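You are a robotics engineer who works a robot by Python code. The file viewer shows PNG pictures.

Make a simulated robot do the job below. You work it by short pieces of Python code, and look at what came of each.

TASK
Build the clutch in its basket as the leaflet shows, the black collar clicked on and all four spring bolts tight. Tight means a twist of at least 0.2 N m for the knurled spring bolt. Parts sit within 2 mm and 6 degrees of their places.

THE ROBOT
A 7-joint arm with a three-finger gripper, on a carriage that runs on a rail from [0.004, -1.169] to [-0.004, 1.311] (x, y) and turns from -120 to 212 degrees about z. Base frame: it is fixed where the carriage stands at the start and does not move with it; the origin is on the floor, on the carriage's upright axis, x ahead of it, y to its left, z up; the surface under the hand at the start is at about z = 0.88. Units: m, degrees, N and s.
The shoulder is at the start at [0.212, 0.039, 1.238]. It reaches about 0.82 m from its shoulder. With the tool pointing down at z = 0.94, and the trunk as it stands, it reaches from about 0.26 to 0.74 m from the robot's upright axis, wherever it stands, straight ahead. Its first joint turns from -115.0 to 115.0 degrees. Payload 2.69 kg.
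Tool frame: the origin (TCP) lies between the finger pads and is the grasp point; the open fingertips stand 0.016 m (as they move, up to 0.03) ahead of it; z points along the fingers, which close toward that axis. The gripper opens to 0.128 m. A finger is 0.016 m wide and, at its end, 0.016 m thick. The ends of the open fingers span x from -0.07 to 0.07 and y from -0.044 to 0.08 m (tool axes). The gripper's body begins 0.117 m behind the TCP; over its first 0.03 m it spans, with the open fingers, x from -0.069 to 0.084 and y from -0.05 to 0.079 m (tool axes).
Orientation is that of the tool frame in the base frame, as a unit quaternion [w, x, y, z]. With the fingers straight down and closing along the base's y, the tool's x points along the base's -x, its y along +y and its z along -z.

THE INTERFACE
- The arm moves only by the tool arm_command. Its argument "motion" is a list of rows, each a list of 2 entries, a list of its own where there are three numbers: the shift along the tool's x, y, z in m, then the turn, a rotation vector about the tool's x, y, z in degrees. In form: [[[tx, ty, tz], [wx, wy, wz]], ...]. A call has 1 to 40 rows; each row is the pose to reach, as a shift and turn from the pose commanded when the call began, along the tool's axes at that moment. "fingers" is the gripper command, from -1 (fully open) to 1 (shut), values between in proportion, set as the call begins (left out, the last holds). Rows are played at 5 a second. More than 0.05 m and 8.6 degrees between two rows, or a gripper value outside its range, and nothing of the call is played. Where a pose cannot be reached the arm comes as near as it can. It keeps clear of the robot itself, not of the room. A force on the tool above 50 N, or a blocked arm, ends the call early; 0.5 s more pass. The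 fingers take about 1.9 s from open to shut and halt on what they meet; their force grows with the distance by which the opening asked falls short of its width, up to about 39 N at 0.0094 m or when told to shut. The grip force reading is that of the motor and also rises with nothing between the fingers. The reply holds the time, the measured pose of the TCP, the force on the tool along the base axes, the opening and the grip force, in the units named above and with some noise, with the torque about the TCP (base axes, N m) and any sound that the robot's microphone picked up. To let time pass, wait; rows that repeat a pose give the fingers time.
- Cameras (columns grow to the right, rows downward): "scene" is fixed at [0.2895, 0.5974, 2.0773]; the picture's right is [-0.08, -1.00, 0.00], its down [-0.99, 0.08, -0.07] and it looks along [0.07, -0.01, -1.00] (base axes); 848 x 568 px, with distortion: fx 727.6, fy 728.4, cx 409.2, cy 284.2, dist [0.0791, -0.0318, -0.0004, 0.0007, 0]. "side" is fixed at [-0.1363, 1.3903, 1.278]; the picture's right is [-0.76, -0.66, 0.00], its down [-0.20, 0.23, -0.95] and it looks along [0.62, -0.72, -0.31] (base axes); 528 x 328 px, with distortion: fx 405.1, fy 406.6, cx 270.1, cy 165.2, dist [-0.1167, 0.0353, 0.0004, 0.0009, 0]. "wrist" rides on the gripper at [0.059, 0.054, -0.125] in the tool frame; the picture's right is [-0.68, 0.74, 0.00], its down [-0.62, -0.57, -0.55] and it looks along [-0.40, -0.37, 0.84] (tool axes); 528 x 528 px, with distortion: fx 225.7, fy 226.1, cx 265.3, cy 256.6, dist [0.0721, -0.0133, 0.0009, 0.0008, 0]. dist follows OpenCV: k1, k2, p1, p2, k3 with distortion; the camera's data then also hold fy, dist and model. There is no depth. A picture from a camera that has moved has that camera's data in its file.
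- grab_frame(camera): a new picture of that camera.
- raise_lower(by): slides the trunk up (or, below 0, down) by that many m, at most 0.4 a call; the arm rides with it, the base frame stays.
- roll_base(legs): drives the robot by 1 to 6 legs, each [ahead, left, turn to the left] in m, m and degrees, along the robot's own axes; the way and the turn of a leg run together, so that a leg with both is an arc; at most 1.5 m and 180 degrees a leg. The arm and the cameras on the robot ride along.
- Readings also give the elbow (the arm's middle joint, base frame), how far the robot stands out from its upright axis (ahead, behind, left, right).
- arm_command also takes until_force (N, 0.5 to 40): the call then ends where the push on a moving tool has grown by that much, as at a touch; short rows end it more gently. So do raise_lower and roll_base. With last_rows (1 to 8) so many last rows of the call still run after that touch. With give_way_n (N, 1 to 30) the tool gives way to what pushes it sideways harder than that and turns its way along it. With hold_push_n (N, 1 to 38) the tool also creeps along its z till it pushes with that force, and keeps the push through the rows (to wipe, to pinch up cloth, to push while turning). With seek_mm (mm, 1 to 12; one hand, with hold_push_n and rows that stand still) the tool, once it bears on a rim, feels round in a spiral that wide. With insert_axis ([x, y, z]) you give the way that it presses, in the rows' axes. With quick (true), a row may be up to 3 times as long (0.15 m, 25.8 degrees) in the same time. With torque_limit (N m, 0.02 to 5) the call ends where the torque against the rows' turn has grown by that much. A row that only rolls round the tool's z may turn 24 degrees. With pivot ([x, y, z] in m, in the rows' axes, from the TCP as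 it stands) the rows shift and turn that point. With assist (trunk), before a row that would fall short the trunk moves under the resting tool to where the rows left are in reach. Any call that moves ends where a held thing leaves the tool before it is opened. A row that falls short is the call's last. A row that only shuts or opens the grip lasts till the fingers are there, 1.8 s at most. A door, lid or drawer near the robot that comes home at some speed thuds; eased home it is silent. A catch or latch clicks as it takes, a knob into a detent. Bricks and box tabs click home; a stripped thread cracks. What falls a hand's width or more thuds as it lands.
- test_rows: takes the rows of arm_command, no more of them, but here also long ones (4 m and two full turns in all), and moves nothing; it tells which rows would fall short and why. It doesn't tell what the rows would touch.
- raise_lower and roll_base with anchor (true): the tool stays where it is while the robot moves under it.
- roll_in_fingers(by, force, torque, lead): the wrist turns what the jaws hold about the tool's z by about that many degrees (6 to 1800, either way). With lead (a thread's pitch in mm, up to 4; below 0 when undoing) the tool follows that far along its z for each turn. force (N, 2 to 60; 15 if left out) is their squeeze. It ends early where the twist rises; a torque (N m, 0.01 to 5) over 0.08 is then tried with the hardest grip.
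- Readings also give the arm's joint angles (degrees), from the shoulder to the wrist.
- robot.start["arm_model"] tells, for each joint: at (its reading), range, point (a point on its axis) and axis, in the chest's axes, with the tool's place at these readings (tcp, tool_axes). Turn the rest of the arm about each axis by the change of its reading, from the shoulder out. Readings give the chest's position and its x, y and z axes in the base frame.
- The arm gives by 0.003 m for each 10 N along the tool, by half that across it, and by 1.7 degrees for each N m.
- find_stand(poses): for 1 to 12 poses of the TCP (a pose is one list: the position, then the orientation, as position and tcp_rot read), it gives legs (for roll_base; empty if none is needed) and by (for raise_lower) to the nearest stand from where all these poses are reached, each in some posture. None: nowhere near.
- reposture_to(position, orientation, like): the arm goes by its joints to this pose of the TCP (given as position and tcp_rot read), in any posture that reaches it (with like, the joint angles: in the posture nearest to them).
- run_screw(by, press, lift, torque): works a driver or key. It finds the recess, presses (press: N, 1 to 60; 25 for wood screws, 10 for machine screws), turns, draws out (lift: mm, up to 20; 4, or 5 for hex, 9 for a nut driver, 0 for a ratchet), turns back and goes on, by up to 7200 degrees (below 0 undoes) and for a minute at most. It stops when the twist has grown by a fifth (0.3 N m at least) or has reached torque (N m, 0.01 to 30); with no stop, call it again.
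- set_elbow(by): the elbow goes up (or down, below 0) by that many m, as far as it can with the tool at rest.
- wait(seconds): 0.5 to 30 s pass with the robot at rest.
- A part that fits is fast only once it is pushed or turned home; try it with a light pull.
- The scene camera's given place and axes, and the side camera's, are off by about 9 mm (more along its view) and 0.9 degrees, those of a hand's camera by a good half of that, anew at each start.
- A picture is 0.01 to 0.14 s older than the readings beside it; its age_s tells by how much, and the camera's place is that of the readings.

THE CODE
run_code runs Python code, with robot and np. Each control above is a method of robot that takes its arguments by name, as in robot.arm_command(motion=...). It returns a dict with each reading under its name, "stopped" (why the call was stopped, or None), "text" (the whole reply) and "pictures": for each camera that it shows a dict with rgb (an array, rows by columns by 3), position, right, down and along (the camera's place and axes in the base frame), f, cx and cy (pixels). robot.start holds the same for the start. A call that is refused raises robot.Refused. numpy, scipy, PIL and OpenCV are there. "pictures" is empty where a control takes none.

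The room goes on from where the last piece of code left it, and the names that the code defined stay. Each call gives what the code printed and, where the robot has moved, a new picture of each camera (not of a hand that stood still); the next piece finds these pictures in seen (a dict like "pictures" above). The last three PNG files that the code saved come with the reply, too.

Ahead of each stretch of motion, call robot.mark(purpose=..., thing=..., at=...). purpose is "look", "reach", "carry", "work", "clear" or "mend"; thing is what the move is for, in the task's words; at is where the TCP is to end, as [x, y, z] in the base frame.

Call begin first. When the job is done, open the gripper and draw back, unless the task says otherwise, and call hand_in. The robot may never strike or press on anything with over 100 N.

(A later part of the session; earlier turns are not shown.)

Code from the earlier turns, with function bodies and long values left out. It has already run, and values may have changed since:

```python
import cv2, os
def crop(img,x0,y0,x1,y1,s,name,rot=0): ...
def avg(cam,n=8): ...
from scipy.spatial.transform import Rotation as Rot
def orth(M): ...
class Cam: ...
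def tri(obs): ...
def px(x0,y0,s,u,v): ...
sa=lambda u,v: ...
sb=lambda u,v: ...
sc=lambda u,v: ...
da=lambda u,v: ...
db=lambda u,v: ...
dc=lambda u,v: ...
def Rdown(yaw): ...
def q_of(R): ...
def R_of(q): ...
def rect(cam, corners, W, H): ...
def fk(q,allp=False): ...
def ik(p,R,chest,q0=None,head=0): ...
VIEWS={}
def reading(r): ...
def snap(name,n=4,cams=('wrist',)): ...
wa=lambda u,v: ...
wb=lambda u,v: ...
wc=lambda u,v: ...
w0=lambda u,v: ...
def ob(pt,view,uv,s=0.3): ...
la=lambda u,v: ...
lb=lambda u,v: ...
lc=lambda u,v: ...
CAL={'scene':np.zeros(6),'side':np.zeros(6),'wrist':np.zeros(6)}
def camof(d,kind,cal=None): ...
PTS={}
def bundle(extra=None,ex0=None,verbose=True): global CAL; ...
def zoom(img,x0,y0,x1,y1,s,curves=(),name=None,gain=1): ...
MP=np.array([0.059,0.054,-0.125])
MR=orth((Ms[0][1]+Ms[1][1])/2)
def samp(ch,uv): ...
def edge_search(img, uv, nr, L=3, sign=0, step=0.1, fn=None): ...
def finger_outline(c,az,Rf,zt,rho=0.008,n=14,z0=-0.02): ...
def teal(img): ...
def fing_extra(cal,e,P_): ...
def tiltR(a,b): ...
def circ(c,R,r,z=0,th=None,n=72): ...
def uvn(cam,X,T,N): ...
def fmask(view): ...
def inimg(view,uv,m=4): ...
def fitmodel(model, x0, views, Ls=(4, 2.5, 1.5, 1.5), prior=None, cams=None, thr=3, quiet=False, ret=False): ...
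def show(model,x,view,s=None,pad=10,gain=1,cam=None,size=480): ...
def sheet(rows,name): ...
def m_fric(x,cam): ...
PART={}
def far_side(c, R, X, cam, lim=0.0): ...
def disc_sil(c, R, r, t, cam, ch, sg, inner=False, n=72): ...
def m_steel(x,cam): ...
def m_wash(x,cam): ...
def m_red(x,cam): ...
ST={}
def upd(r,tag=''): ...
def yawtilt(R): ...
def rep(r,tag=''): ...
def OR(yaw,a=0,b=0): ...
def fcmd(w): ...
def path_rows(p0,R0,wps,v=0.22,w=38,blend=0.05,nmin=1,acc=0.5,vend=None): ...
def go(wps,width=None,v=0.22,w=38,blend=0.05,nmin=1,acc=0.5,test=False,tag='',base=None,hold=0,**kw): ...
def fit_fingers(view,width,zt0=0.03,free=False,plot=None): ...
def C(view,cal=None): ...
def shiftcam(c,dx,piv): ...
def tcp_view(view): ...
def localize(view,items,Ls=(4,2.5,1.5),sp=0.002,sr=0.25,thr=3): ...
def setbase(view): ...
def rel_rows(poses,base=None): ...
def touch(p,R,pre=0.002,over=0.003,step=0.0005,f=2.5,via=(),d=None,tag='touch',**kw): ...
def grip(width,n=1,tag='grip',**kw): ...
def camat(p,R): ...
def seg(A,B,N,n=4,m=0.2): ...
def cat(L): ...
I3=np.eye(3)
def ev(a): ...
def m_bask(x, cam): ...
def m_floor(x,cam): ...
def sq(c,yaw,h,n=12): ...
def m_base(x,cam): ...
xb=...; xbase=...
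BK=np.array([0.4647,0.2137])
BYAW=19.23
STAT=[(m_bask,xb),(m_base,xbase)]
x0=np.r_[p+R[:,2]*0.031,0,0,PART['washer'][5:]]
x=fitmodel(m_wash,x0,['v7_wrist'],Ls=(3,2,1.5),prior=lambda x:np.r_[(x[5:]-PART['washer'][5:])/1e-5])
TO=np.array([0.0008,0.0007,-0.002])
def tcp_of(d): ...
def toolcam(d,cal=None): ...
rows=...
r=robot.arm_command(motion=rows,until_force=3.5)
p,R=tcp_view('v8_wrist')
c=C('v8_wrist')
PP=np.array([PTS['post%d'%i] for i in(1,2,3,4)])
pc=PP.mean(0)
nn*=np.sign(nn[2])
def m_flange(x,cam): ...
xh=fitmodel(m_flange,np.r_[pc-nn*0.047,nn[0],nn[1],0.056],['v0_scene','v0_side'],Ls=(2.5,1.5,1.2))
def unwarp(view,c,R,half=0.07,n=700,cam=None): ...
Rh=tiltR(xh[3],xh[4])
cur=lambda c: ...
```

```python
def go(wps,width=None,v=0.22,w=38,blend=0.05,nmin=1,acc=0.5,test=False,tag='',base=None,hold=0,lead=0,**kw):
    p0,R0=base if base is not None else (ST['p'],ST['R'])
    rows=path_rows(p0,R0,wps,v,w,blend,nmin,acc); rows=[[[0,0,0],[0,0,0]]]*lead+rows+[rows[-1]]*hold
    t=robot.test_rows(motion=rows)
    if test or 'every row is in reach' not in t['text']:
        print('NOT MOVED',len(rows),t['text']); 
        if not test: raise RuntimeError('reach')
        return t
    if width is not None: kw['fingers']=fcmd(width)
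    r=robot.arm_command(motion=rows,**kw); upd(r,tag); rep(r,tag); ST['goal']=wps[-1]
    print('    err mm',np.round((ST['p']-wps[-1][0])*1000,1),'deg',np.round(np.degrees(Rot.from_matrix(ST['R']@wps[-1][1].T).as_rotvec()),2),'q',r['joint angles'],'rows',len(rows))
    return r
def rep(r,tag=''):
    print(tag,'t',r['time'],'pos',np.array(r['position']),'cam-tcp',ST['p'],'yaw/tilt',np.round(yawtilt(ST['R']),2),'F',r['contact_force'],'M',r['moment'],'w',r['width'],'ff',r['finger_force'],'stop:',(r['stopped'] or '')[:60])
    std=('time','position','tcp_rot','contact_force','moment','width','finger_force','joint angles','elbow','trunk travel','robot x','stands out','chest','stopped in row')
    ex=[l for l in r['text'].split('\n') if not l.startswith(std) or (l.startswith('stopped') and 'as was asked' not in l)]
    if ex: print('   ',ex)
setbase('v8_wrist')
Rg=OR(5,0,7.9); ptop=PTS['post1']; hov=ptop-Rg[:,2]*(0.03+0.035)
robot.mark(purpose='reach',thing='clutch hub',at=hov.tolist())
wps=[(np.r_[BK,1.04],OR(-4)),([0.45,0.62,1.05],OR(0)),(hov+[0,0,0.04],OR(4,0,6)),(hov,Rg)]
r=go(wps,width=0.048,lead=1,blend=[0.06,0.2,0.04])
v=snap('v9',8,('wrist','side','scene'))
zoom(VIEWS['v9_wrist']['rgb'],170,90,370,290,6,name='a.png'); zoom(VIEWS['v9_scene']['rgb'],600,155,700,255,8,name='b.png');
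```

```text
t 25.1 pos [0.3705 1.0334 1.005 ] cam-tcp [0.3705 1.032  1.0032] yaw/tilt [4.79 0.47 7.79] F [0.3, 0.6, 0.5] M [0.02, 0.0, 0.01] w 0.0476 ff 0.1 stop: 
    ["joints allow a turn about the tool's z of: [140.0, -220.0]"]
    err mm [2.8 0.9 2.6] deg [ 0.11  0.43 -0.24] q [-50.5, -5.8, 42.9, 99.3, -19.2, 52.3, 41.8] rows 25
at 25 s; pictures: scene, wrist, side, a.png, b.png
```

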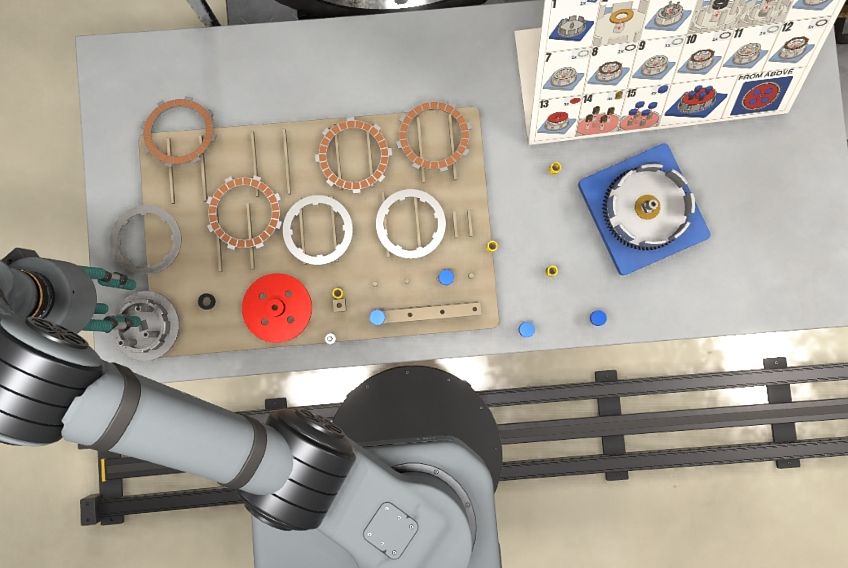

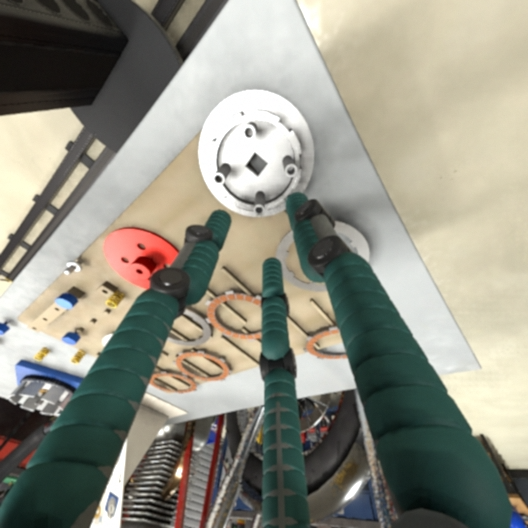

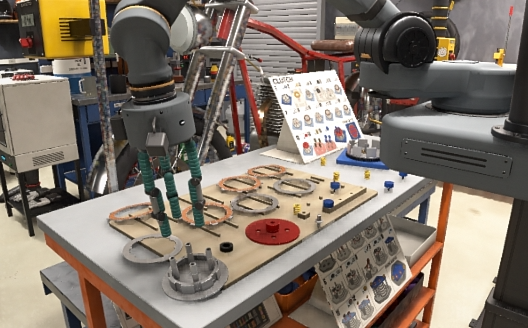

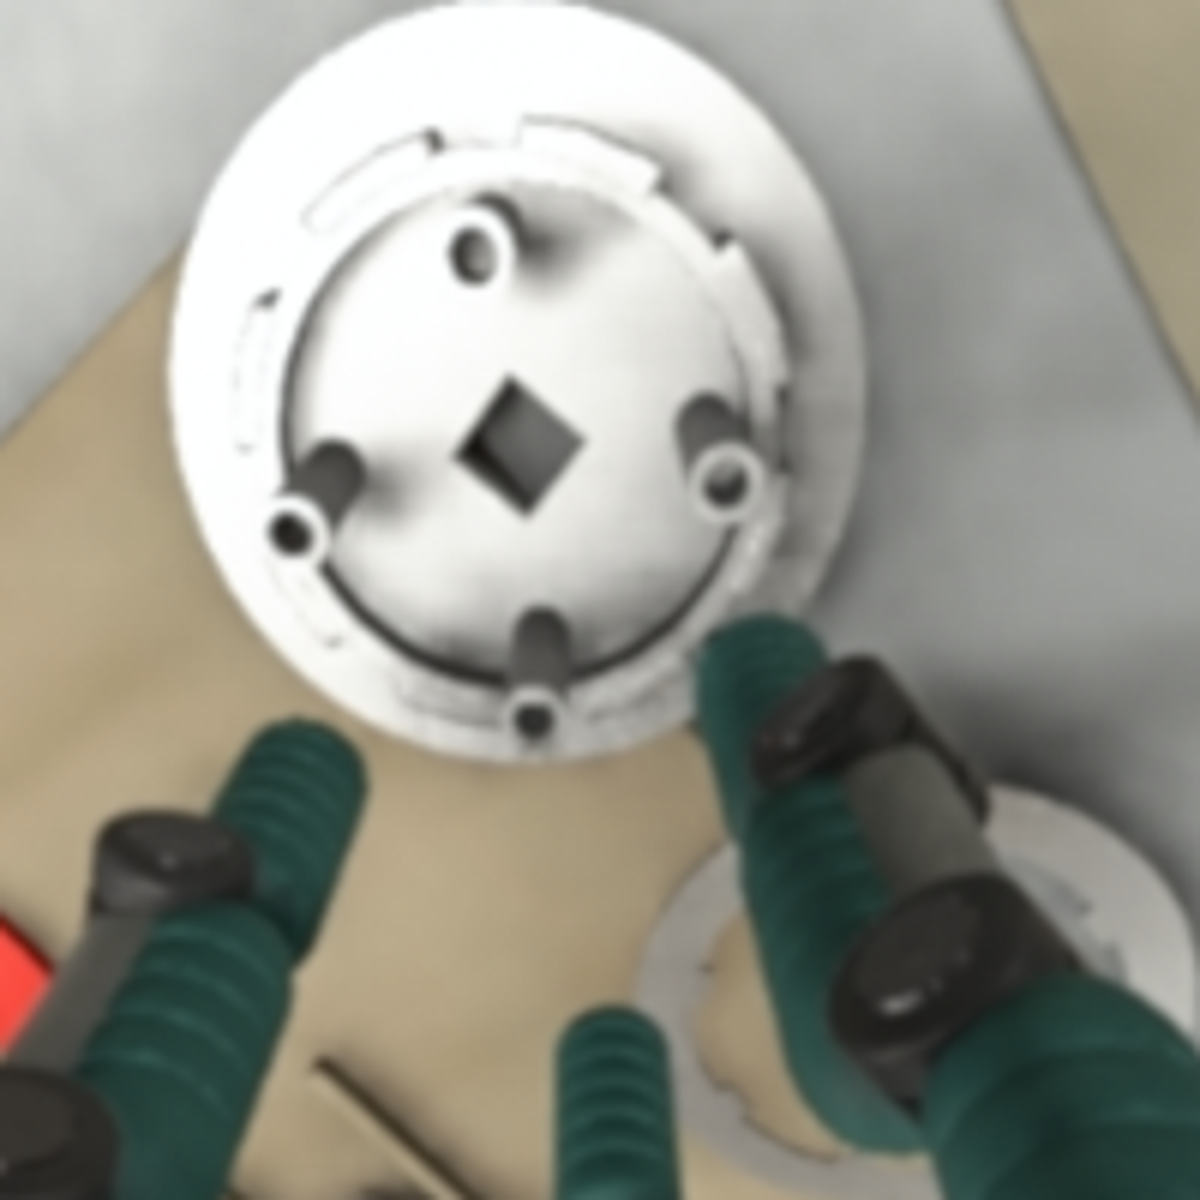

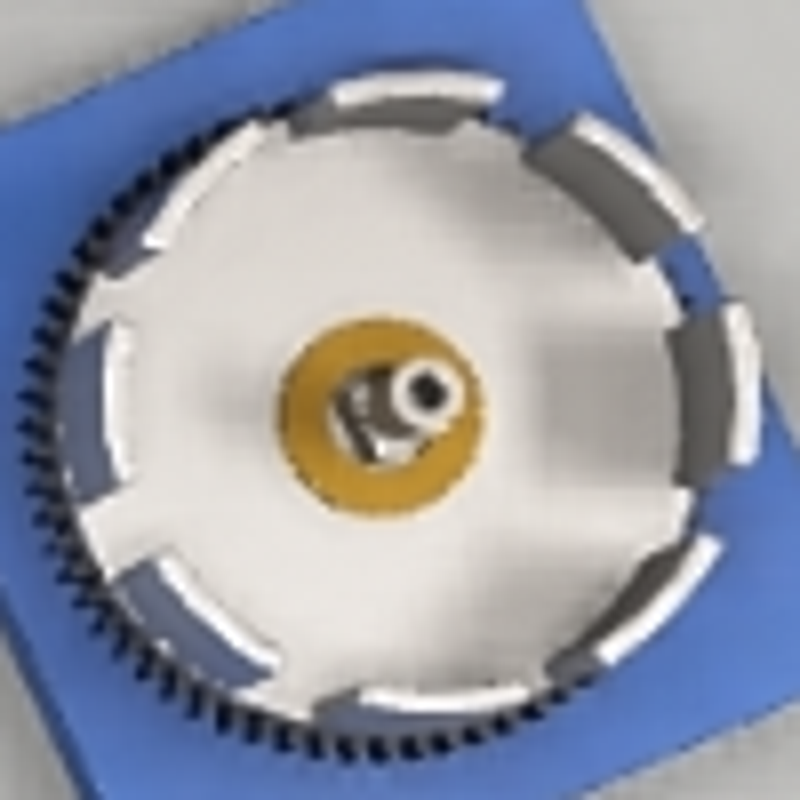

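```python
def Rz(a): return Rot.from_euler('z',a).as_matrix()
def m_hub(x,cam):
    # x: flange-top centre(3), tilt(2), yaw of square face, rflange, post radius, post height, hole r, square half, square z
    R=tiltR(x[3],x[4])@Rz(x[5]); c=x[:3]
    holes=cat([circ(c+R@(x[7]*ev(np.pi/4+k*np.pi/2)),R,x[9],x[8],n=12) for k in range(4)])
    L=[]
    for k in range(4):
        n_=R@ev(k*np.pi/2); t=R@ev((k+1)*np.pi/2); m=c+R[:,2]*x[11]+n_*x[10]; L.append(seg(m-t*x[10],m+t*x[10],n_,n=6,m=0.2))
    out=[circ(c,R,x[6])+('rgb',0),holes+('lum',1)]
    out.append(cat(L)+('lum',1,np.full(24,abs(cam.fx-405)>1)))
    return out
XH=np.r_[xh[:3],0,np.radians(7.9),np.radians(13.4),0.0557,0.0293,0.047,0.0028,0.0073,0.003]
XH=fitmodel(m_hub,XH,['v0_scene','v0_side'],Ls=(1.5,1.2)); print(XH,np.degrees(XH[3:6]))
for it in range(3):
    localize('v9_wrist',[(m_hub,XH),(m_red,PART['red']),(m_fric,PART['F2']),(m_fric,PART['F1']),(m_fric,PART['F3']),(m_steel,PART['S1'])],Ls=(4,2.5,1.5) if it==0 else (3,2,1.5))
    XH=fitmodel(m_hub,XH,['v0_scene','v0_side','v9_wrist'],Ls=(1.5,1.2),quiet=it<2); print(XH,np.degrees(XH[3:6]))
p,R=tcp_view('v9_wrist'); print(p,yawtilt(R))
sheet([[show(m_hub,XH,v,size=550) for v in ['v0_scene','v0_side','v9_wrist']]],'a.png')
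```

```text
med|res| [('v0_sce', 0, 71, 0.22), ('v0_sce', 1, 48, 0.1), ('v0_sce', 2, 24, 0.11), ('v0_sid', 0, 69, 0.32), ('v0_sid', 1, 48, 0.12)]
[ 0.3428  1.0304  0.8872 -0.0112  0.1436  0.2331  0.0557  0.0294  0.0475  0.0027  0.0078  0.007 ] [-0.6407  8.2289 13.3559]
loc v9_wrist mm [ 2.08  0.61 -1.85] deg [-0.06 -0.2   0.  ] n 539 med 0.29
[ 0.3427  1.0304  0.8872 -0.006   0.1455  0.2323  0.0557  0.0294  0.0474  0.0028  0.0076  0.0068] [-0.3443  8.3341 13.3079]
loc v9_wrist mm [ 2.08  0.65 -1.91] deg [-0.09 -0.18  0.01] n 539 med 0.2
[ 0.3427  1.0304  0.8872 -0.0058  0.1458  0.2326  0.0557  0.0294  0.0475  0.0028  0.0076  0.0069] [-0.3316  8.3553 13.3243]
loc v9_wrist mm [ 2.07  0.67 -1.91] deg [-0.09 -0.18  0.01] n 539 med 0.2
  med|res| [('v0_sce', 0, 71, 0.22), ('v0_sce', 1, 48, 0.1), ('v0_sce', 2, 24, 0.15), ('v0_sid', 0, 68, 0.28), ('v0_sid', 1, 48, 0.1), ('v9_wri', 0, 65, 0.1), ('v9_wri', 1, 48, 0.11), ('v9_wri', 2, 24, 0.1)]
[ 0.3427  1.0304  0.8872 -0.0058  0.1459  0.2326  0.0557  0.0294  0.0475  0.0028  0.0076  0.0068] [-0.3346  8.3572 13.3265]
[0.3725 1.0327 1.0013] [4.7852 0.2813 7.882 ]
at 25 s; pictures: a.png
```

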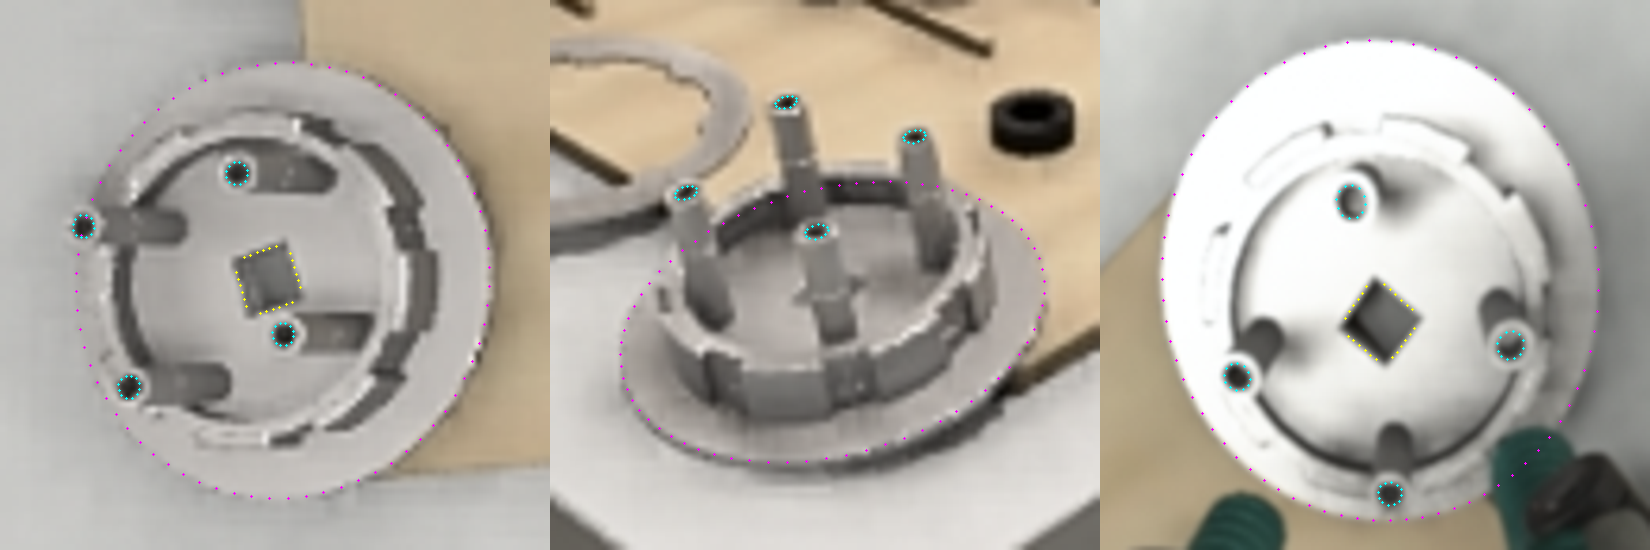

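```python
def hubR(x): return tiltR(x[3],x[4])@Rz(x[5])
def hubpost(x,k): R=hubR(x); return x[:3]+R@(x[7]*ev(np.pi/4+k*np.pi/2))+R[:,2]*x[8]
setbase('v9_wrist'); Rg=OR(5,-0.2,8.2); ptop=hubpost(XH,3); print(ptop)
pg=ptop-Rg[:,2]*(0.029-0.020)
r=go([(pg-Rg[:,2]*0.03,Rg),(pg,Rg)],width=0.026,v=0.1,acc=0.25,blend=0.02)
v=snap('v10',8,('wrist','side'))
localize('v10_wrist',[(m_hub,XH),(m_red,PART['red']),(m_fric,PART['F2']),(m_fric,PART['F1']),(m_steel,PART['S1'])]); p,R=tcp_view('v10_wrist'); print(p-pg,yawtilt(R),'post top in tool',R.T@(ptop-p))
fit_fingers('v10_wrist',r['width'])
zoom(VIEWS['v10_wrist']['rgb'],170,100,370,300,6,name='a.png'); zoom(VIEWS['v10_side']['rgb'],140,190,240,310,9,name='b.png');
```

```text
[0.3674 1.0221 0.9365]
 t 26.4 pos [0.365  1.0223 0.9484] cam-tcp [0.3664 1.0226 0.948 ] yaw/tilt [ 4.8  -0.09  8.31] F [-0.1, 0.6, -0.5] M [0.02, -0.02, 0.03] w 0.0255 ff 0.0 stop: 
    ["joints allow a turn about the tool's z of: [130.0, -220.0]"]
    err mm [-1.  -0.8  2.6] deg [-0.11  0.08 -0.21] q [-50.8, -5.9, 49.8, 102.6, -18.2, 40.5, 48.1] rows 5
loc v10_wrist mm [ 0.49 -0.03 -2.36] deg [-0.02 -0.03 -0.09] n 365 med 0.2
[-0.0005 -0.0008  0.0002] [ 4.7102 -0.1008  8.3298] post top in tool [-0.0006  0.0008  0.0091]
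fingers: tip z 0.0288 width 0.0260 off [ 0. -0.] med 0.2223753699057877
at 26 s; pictures: scene, wrist, side, a.png, b.png
```

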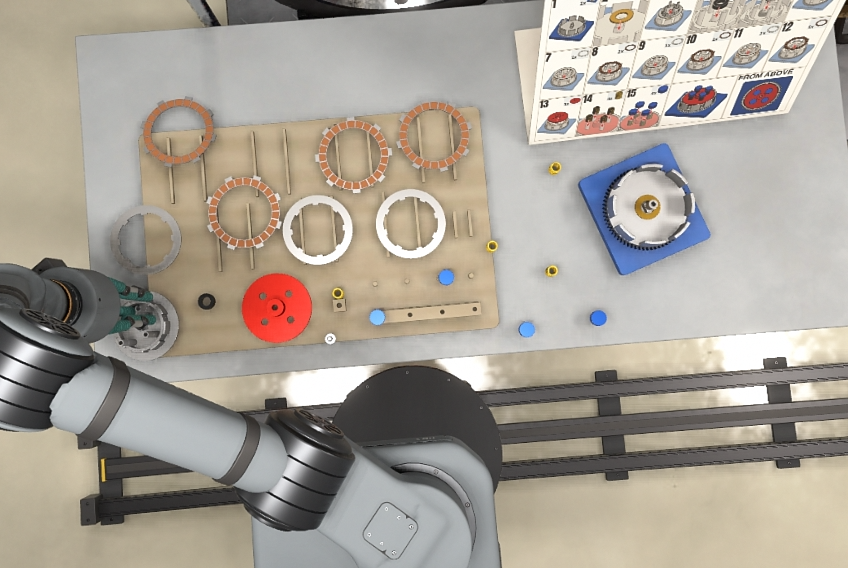

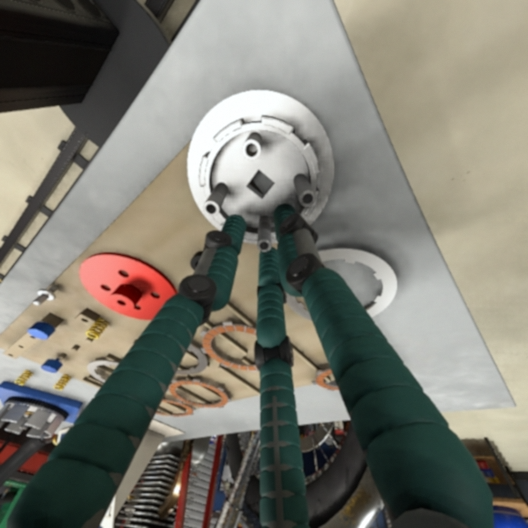

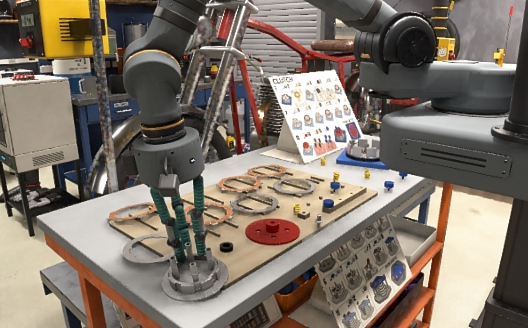

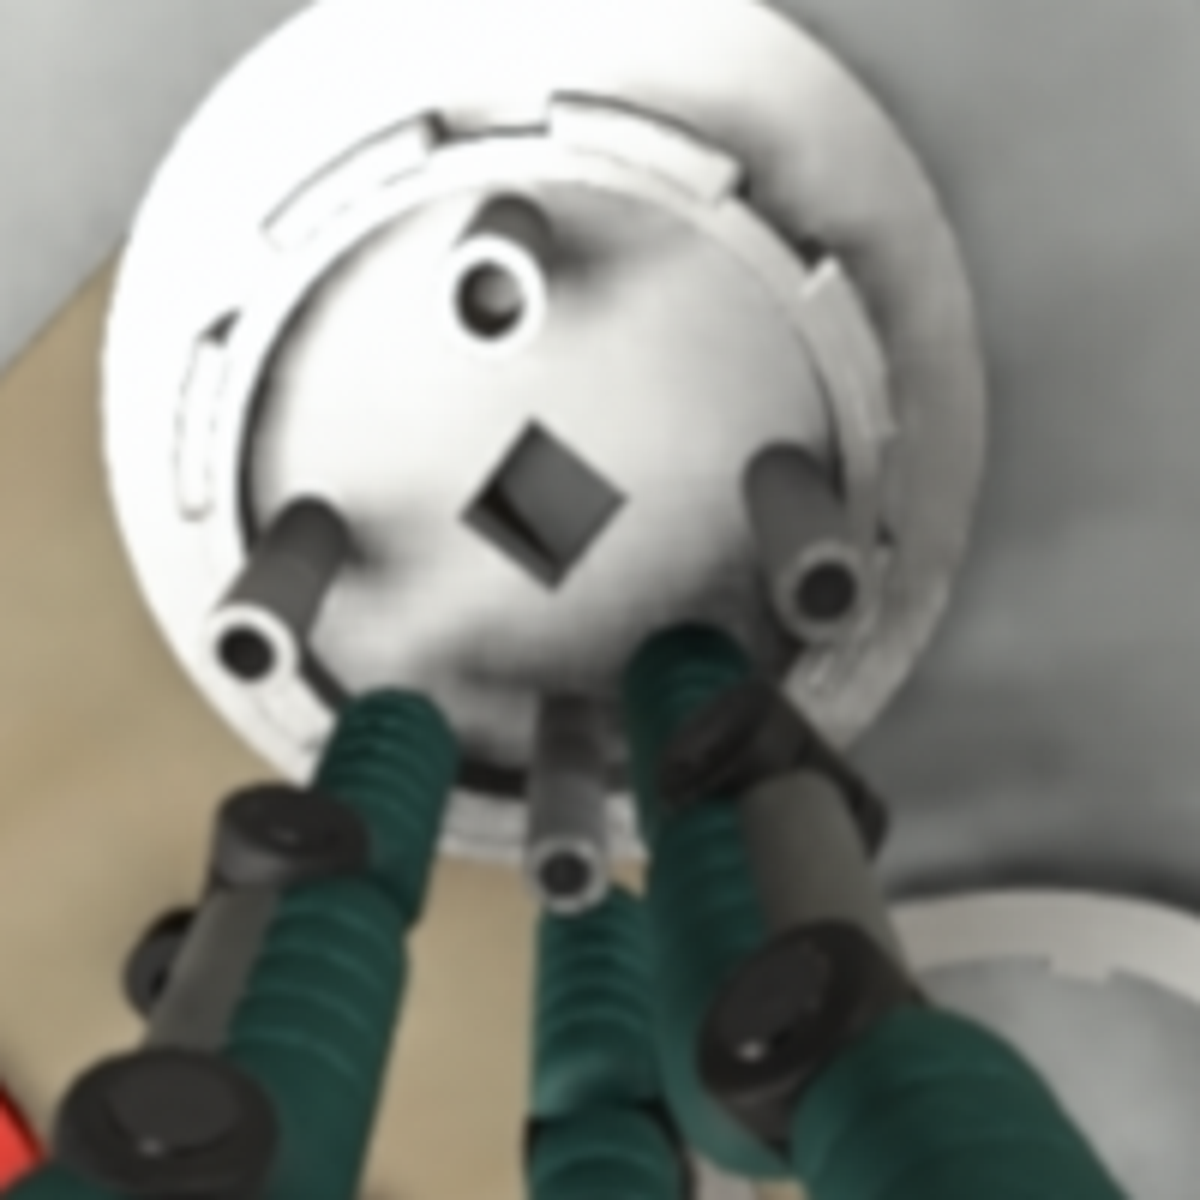

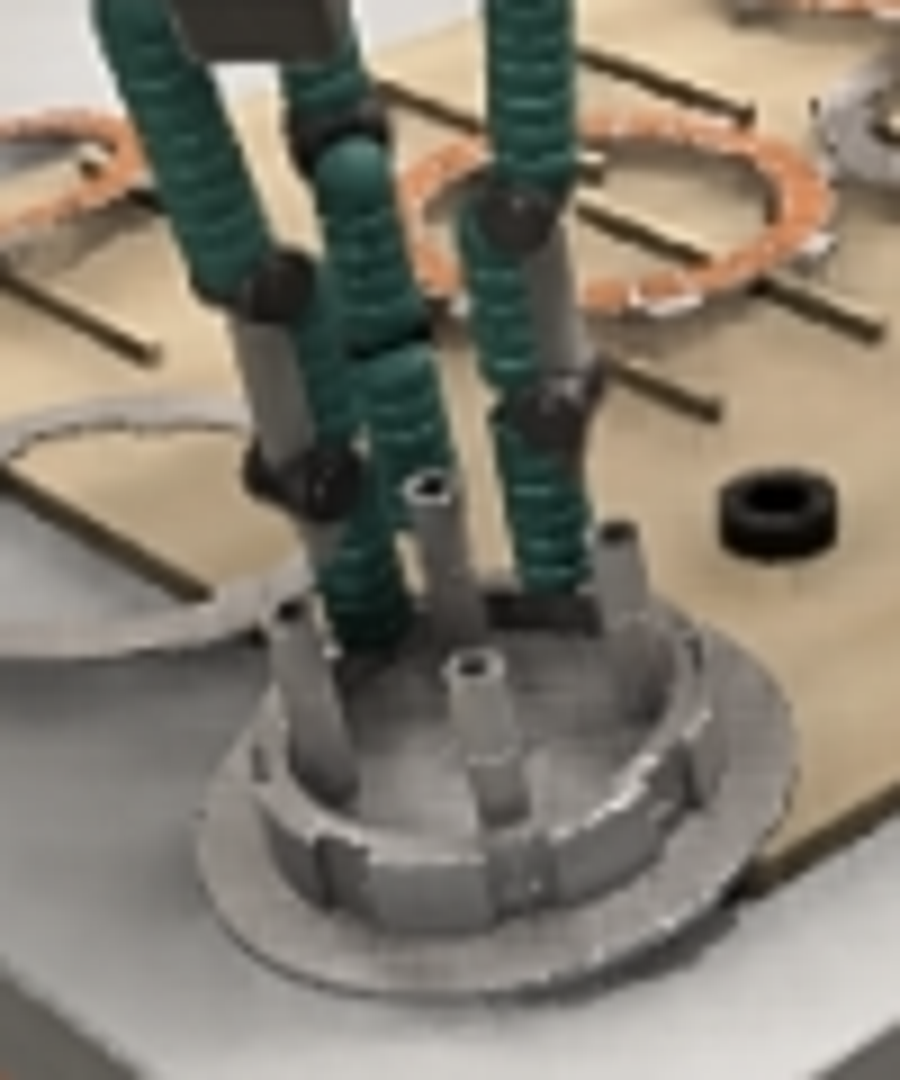

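```python
setbase('v10_wrist')
r=robot.arm_command(motion=rel_rows([(pg+Rg[:,2]*0.001,Rg)]*2),fingers=1.0); upd(r); rep(r)
v=snap('v11',6,('wrist',))
localize('v11_wrist',[(m_red,PART['red']),(m_fric,PART['F2']),(m_fric,PART['F1']),(m_steel,PART['S1'])]); p,R=tcp_view('v11_wrist')
x=fitmodel(m_hub,XH,['v11_wrist'],Ls=(3,2,1.5),prior=lambda x:(x[6:]-XH[6:])/1e-5); print((x-XH)[:3]*1000,np.degrees(x[3:6]),'post in tool',R.T@(hubpost(x,3)-p))
zoom(VIEWS['v11_wrist']['rgb'],170,100,370,300,6,name='a.png');
```

```text
t 27.1 pos [0.3653 1.023  0.9488] cam-tcp [0.3668 1.0216 0.9466] yaw/tilt [ 5.33 -0.11  8.31] F [1.0, 0.1, 0.9] M [0.0, 0.0, -0.01] w 0.0098 ff 13.6 stop: 
    ["joints allow a turn about the tool's z of: [130.0, -220.0]"]
loc v11_wrist mm [ 3.75  3.68 -3.4 ] deg [-0.52  0.02 -0.72] n 189 med 0.2
  med|res| [('v11_wr', 0, 64, 0.08), ('v11_wr', 1, 39, 0.16), ('v11_wr', 2, 24, 0.08)]
[ 2.0235  2.3132 -1.6845] [-0.1343  8.7467 13.0181] post in tool [0.001  0.0007 0.0084]
at 27 s; pictures: scene, wrist, side, a.png
```

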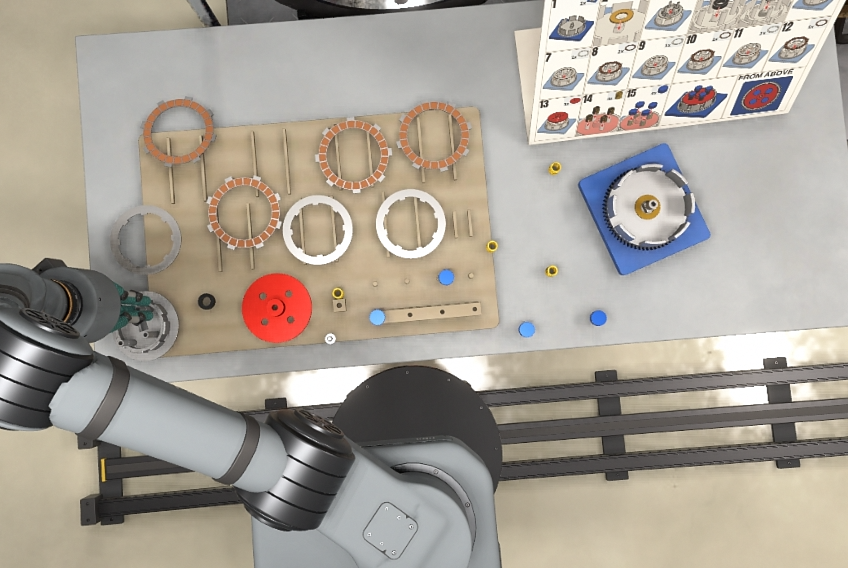

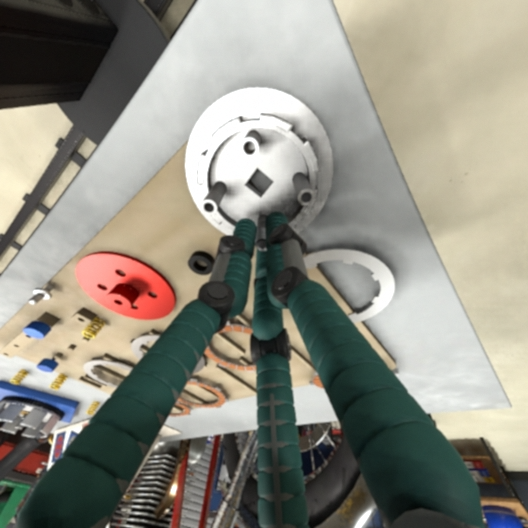

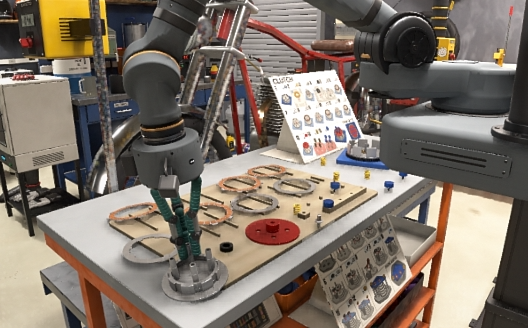

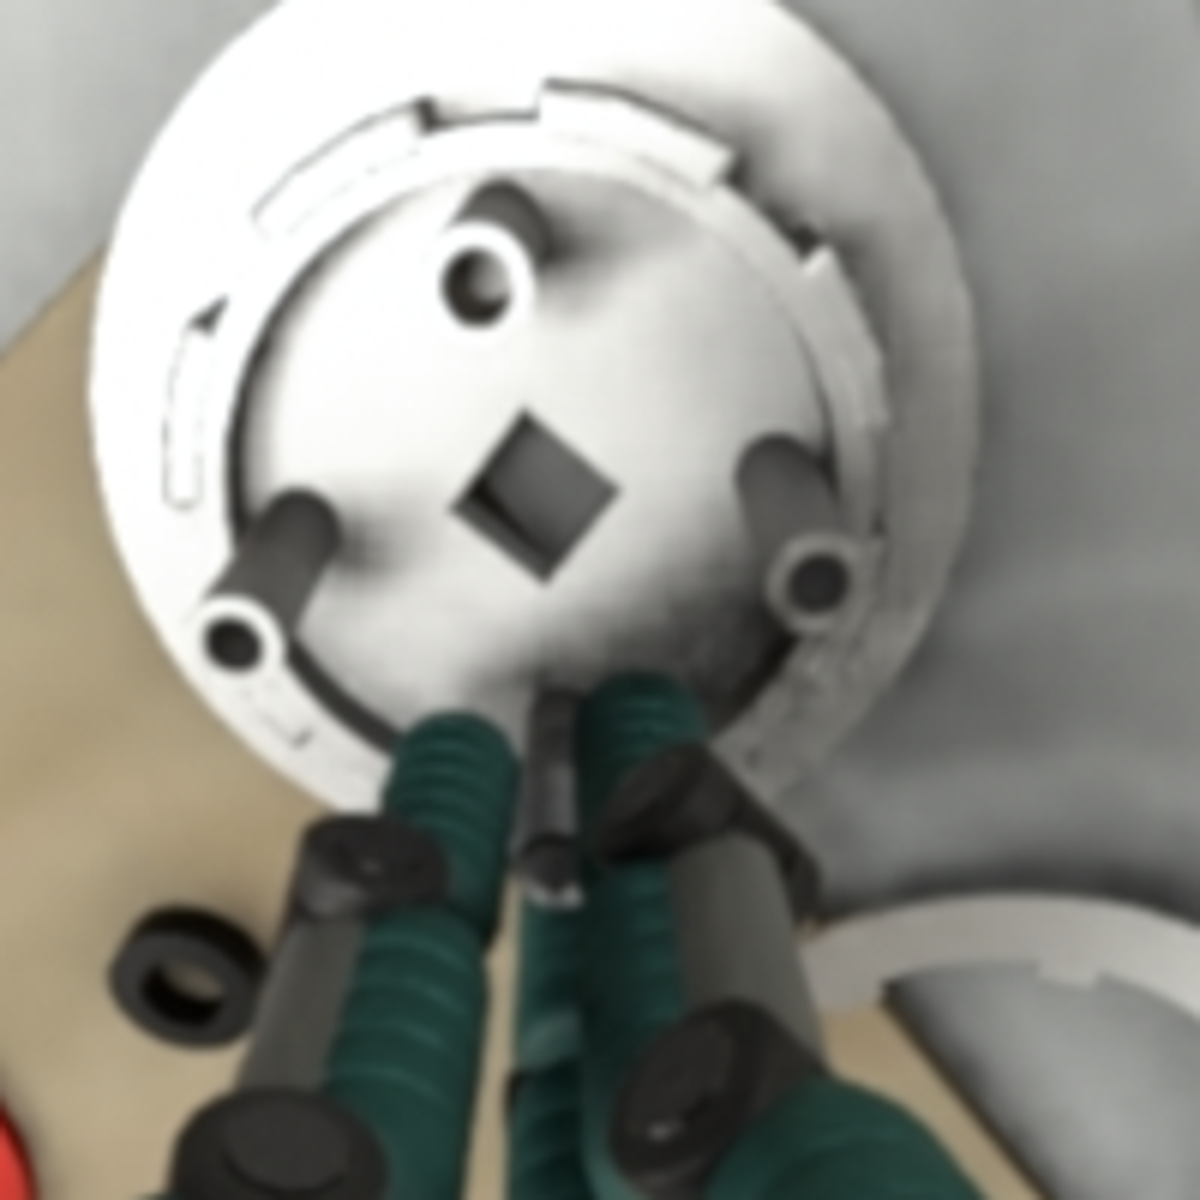

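```python
def intool(model,x0,view,nfree=6,Ls=(3,2,1.5),quiet=True):
    return fitmodel(model,x0,[view],Ls=Ls,prior=lambda x:(x[nfree:]-np.array(x0)[nfree:])/1e-5,quiet=quiet)
v=snap('v12',6,('wrist',))
p,R=tcp_view('v12_wrist'); x=intool(m_hub,XH+np.r_[0,0,0.002,np.zeros(9)],'v12_wrist'); print('post in tool',R.T@(hubpost(x,3)-p),np.degrees(x[3:6]),yawtilt(R))
print(np.abs(VIEWS['v12_wrist']['rgb'].astype(float)-VIEWS['v11_wrist']['rgb']).mean())
fit_fingers('v12_wrist',0.0098,zt0=0.027,free=True,plot='b.png')
r=robot.wait(seconds=0.5); upd(r); rep(r)
```

```text
post in tool [0.0009 0.0008 0.0084] [-0.1644  8.25   13.8204] [ 5.3253 -0.1099  8.3096]
0.902853104912764
fingers: tip z 0.0259 width 0.0103 off [0.0005 0.0003] med 0.16906920292334696
 t 27.6 pos [0.3653 1.023  0.9488] cam-tcp [0.3667 1.0216 0.9465] yaw/tilt [ 5.3  -0.11  8.31] F [-0.4, -0.1, 1.0] M [0.01, 0.0, -0.03] w 0.0098 ff 38.5 stop: 
    ['mean force: [-0.2, -0.23, -0.12]']
at 28 s; pictures: scene, wrist, side, b.png
```

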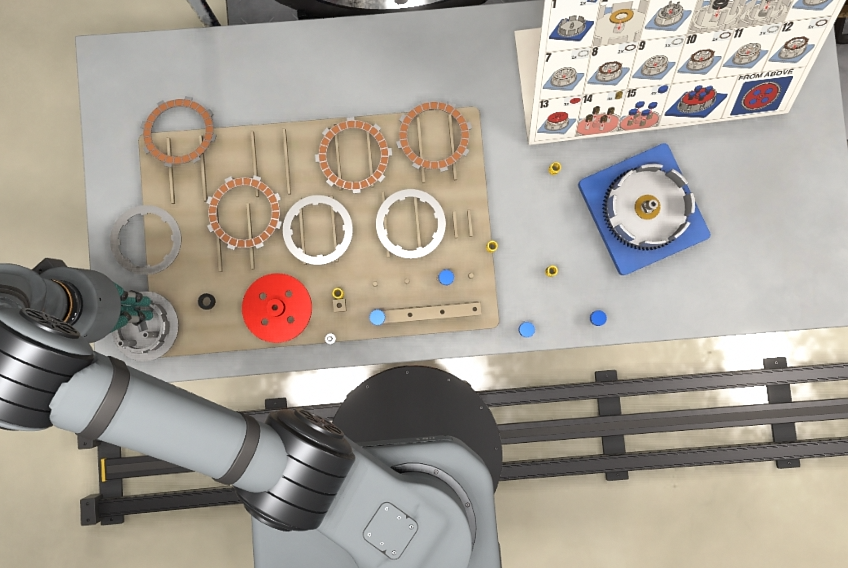

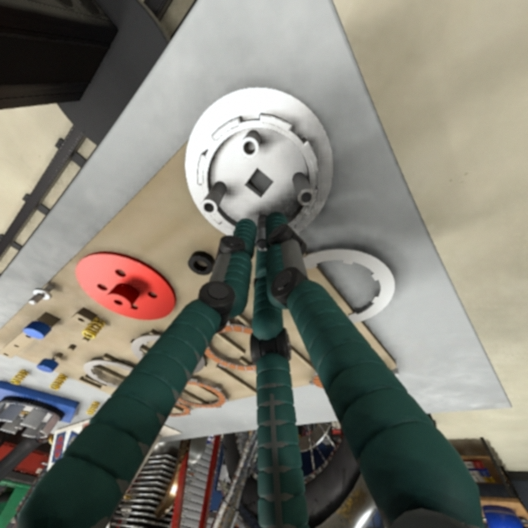

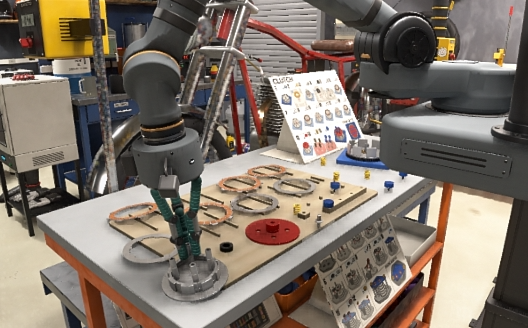

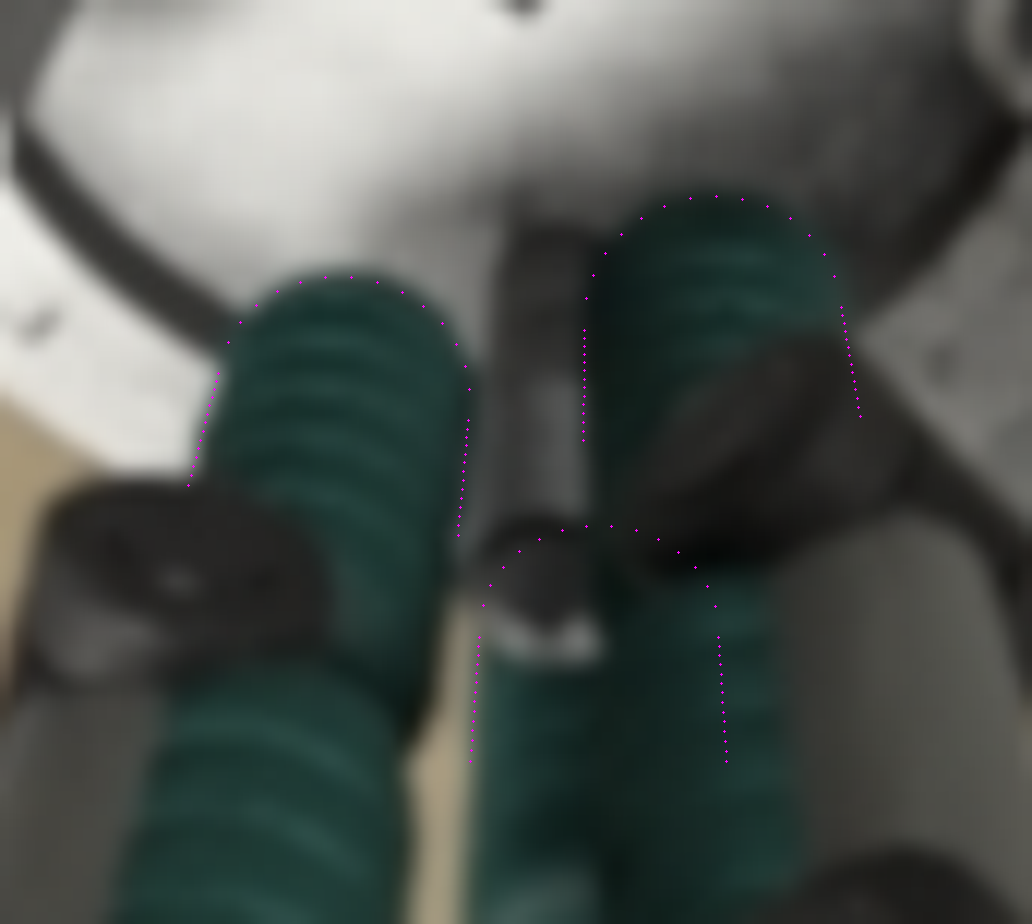

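```python
TO=np.array([0.0001,0.0,-0.002])
p,R=tcp_of(VIEWS['v12_wrist']); x=intool(m_hub,XH+np.r_[0,0,0.002,np.zeros(9)],'v12_wrist')
H_p=R.T@(x[:3]-p); H_R=R.T@hubR(x)   # hub in tool
def tool_for(pobj,Robj,H_p,H_R):
    Rt=Robj@H_R.T; return np.array(pobj)-Rt@H_p,Rt
pt,Rt=tool_for(np.r_[BK,0.950],Rz(np.radians(BYAW)),H_p,H_R); print(pt,yawtilt(Rt))
upd(r); ST['p']=ST['p']+[0.0005,0,-0.0023]
robot.mark(purpose='carry',thing='clutch hub',at=[float(pt[0]),float(pt[1]),0.97])
wps=[(ST['p']+[0,0.008,0.10],OR(5,0,6)),([0.45,0.62,1.06],OR(8)),(pt+[0,0,0.05],Rt),(pt,Rt)]
r=go(wps,blend=[0.06,0.2,0.04],v=0.2,acc=0.35)
v=snap('v13',8,('wrist','side','scene'))
zoom(VIEWS['v13_wrist']['rgb'],140,60,390,310,5,name='a.png');
```

```text
[0.4913 0.2009 1.0059] [10.7389  0.0492  0.0645]
 t 33.3 pos [0.4898 0.2018 1.0066] cam-tcp [0.4902 0.2014 1.0053] yaw/tilt [10.34 -0.2  -0.3 ] F [0.1, -0.2, -2.6] M [-0.02, -0.08, 0.02] w 0.0099 ff 39.3 stop: 
    ["joints allow a turn about the tool's z of: [260.0, -100.0]"]
    err mm [-1.2  0.5 -0.6] deg [ 0.37 -0.25 -0.4 ] q [41.7, 3.9, 51.3, 78.8, -15.3, 58.4, -71.7] rows 27
at 33 s; pictures: scene, wrist, side, a.png
```

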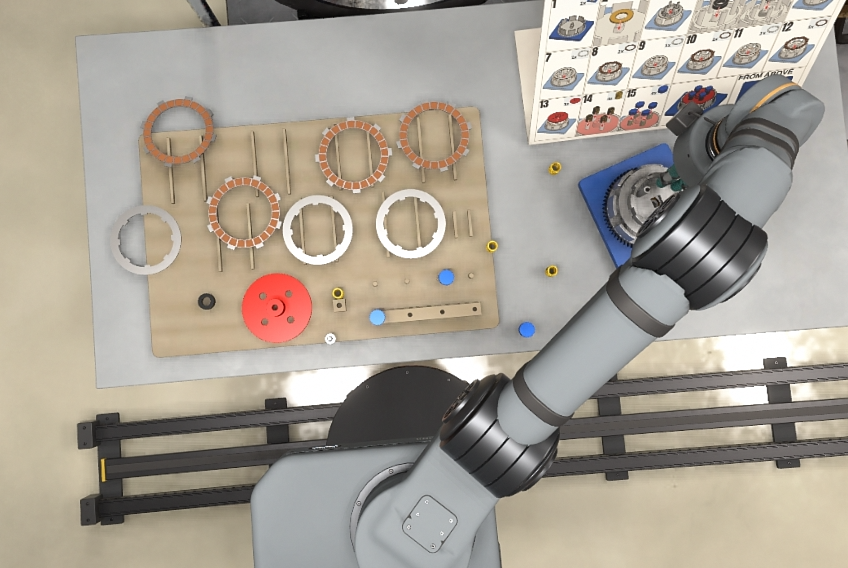

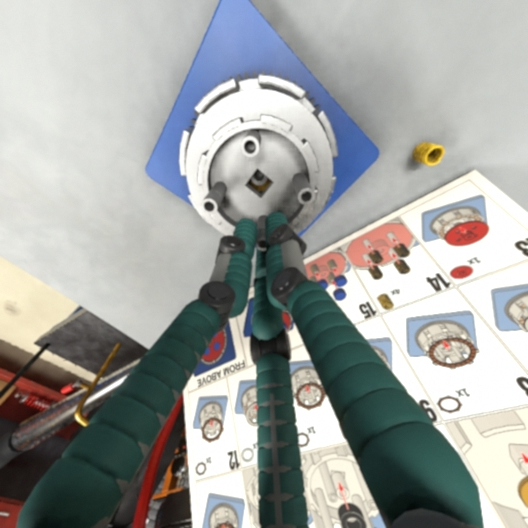

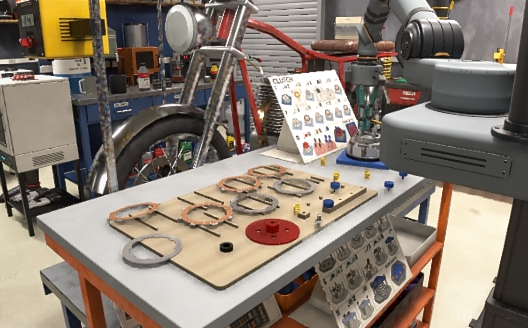

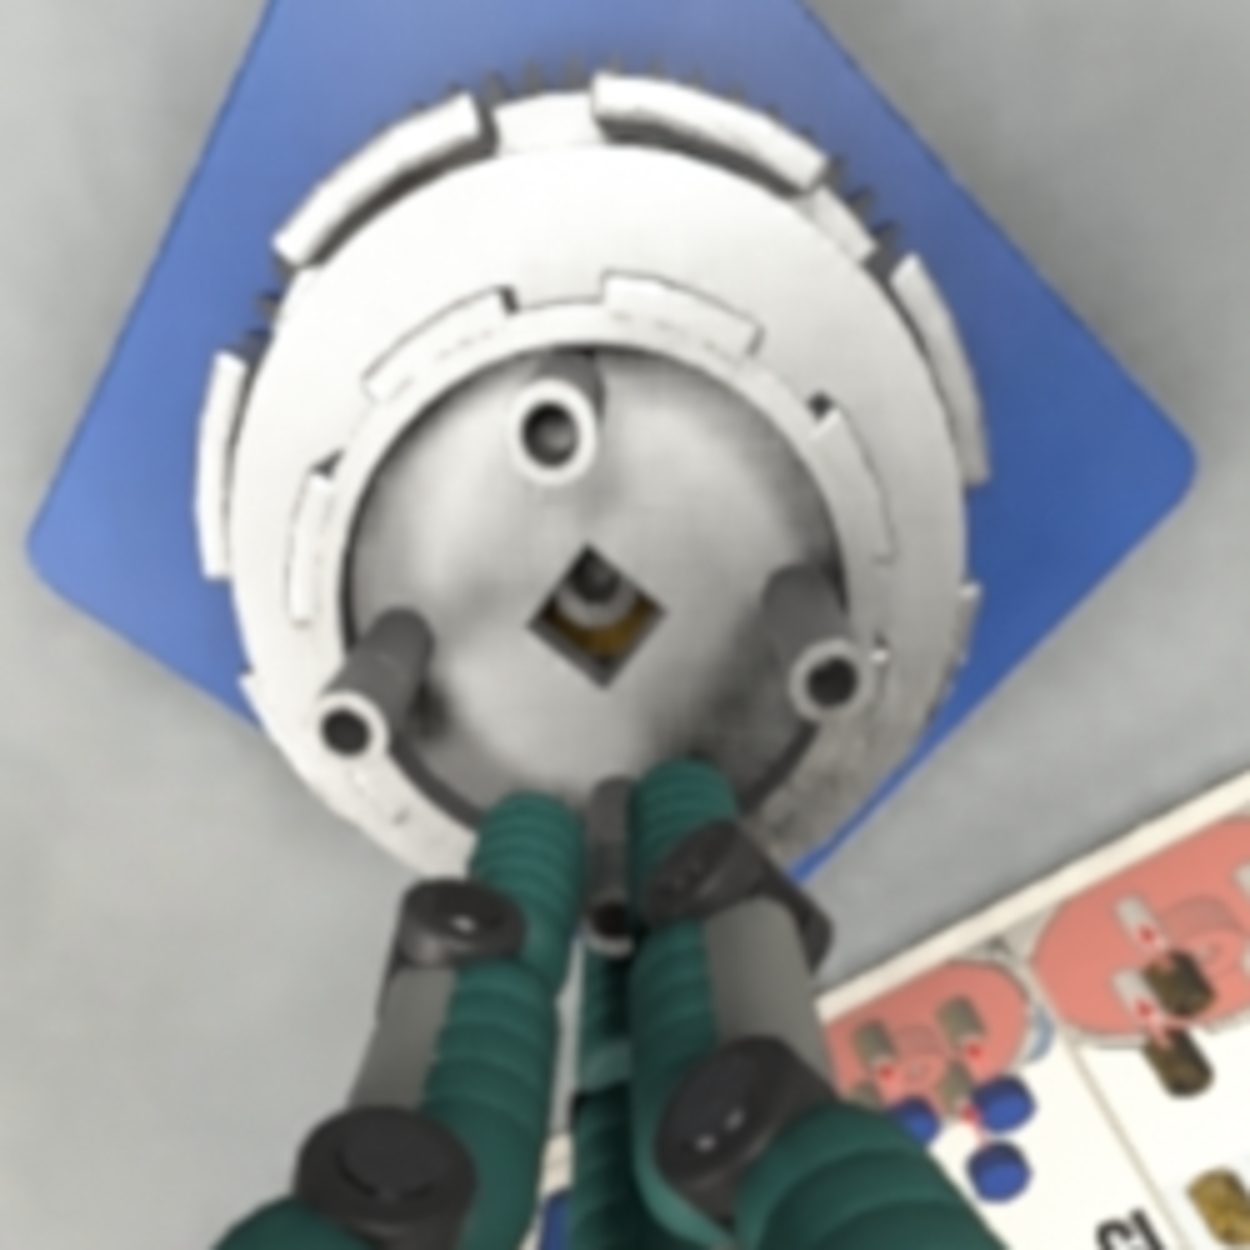

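```python
def occl(model,cdisc,rdisc,rin=0):
    # mask out model points hidden behind a level disc/ring
    def f(x,cam):
        out=[]
        for m in model(x,cam):
            X=m[0]; t=(cdisc[2]-X[:,2])/(cam.p[2]-X[:,2]); Y=X+(cam.p-X)*t[:,None]; rr=np.hypot(*(Y[:,:2]-cdisc[:2]).T)
            ok=(t<0)|(rr>rdisc)|(rr<rin)
            out.append(tuple(m[:5])+((ok&m[5]) if len(m)>5 else ok,))
        return out
    return f
hc=np.r_[BK,0.95]
localize('v13_wrist',[(occl(m_bask,hc,0.058,0.006),xb),(occl(m_base,hc,0.066),xbase)]); p,R=tcp_view('v13_wrist'); print(p,yawtilt(R))
x0=np.r_[p+R@H_p,0,0,np.radians(BYAW),XH[6:]]
x=intool(m_hub,x0,'v13_wrist',quiet=False); print(x[:3],np.degrees(x[3:6]),'in tool',R.T@(x[:3]-p),H_p)
x2=fitmodel(m_hub,x,['v13_wrist','v13_scene'],Ls=(1.5,1.2),prior=lambda x:(x[6:]-XH[6:])/1e-5); print(x2[:3],np.degrees(x2[3:6]))
sheet([[show(m_hub,x,'v13_wrist',size=700),show(m_bask,xb,'v13_wrist',size=700)]],'a.png'); XHc=x
```

```text
loc v13_wrist mm [-0.12 -0.27 -1.52] deg [ 0.01 -0.52  0.04] n 84 med 0.12
[0.49   0.2011 1.0038] [10.3847 -0.7186 -0.3102]
  med|res| [('v13_wr', 0, 64, 0.22), ('v13_wr', 1, 45, 0.09), ('v13_wr', 2, 24, 0.09)]
[0.4649 0.2141 0.9471] [-1.7656  0.3269 18.5919] in tool [0.0232 0.0172 0.0565] [0.0237 0.0176 0.0559]
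  med|res| [('v13_wr', 0, 62, 0.21), ('v13_wr', 1, 45, 0.09), ('v13_wr', 2, 24, 0.13), ('v13_sc', 0, 63, 0.21), ('v13_sc', 1, 38, 0.32), ('v13_sc', 2, 22, 0.32)]
[0.4654 0.2137 0.9446] [-1.5629  0.1701 18.6264]
at 33 s; pictures: a.png
```

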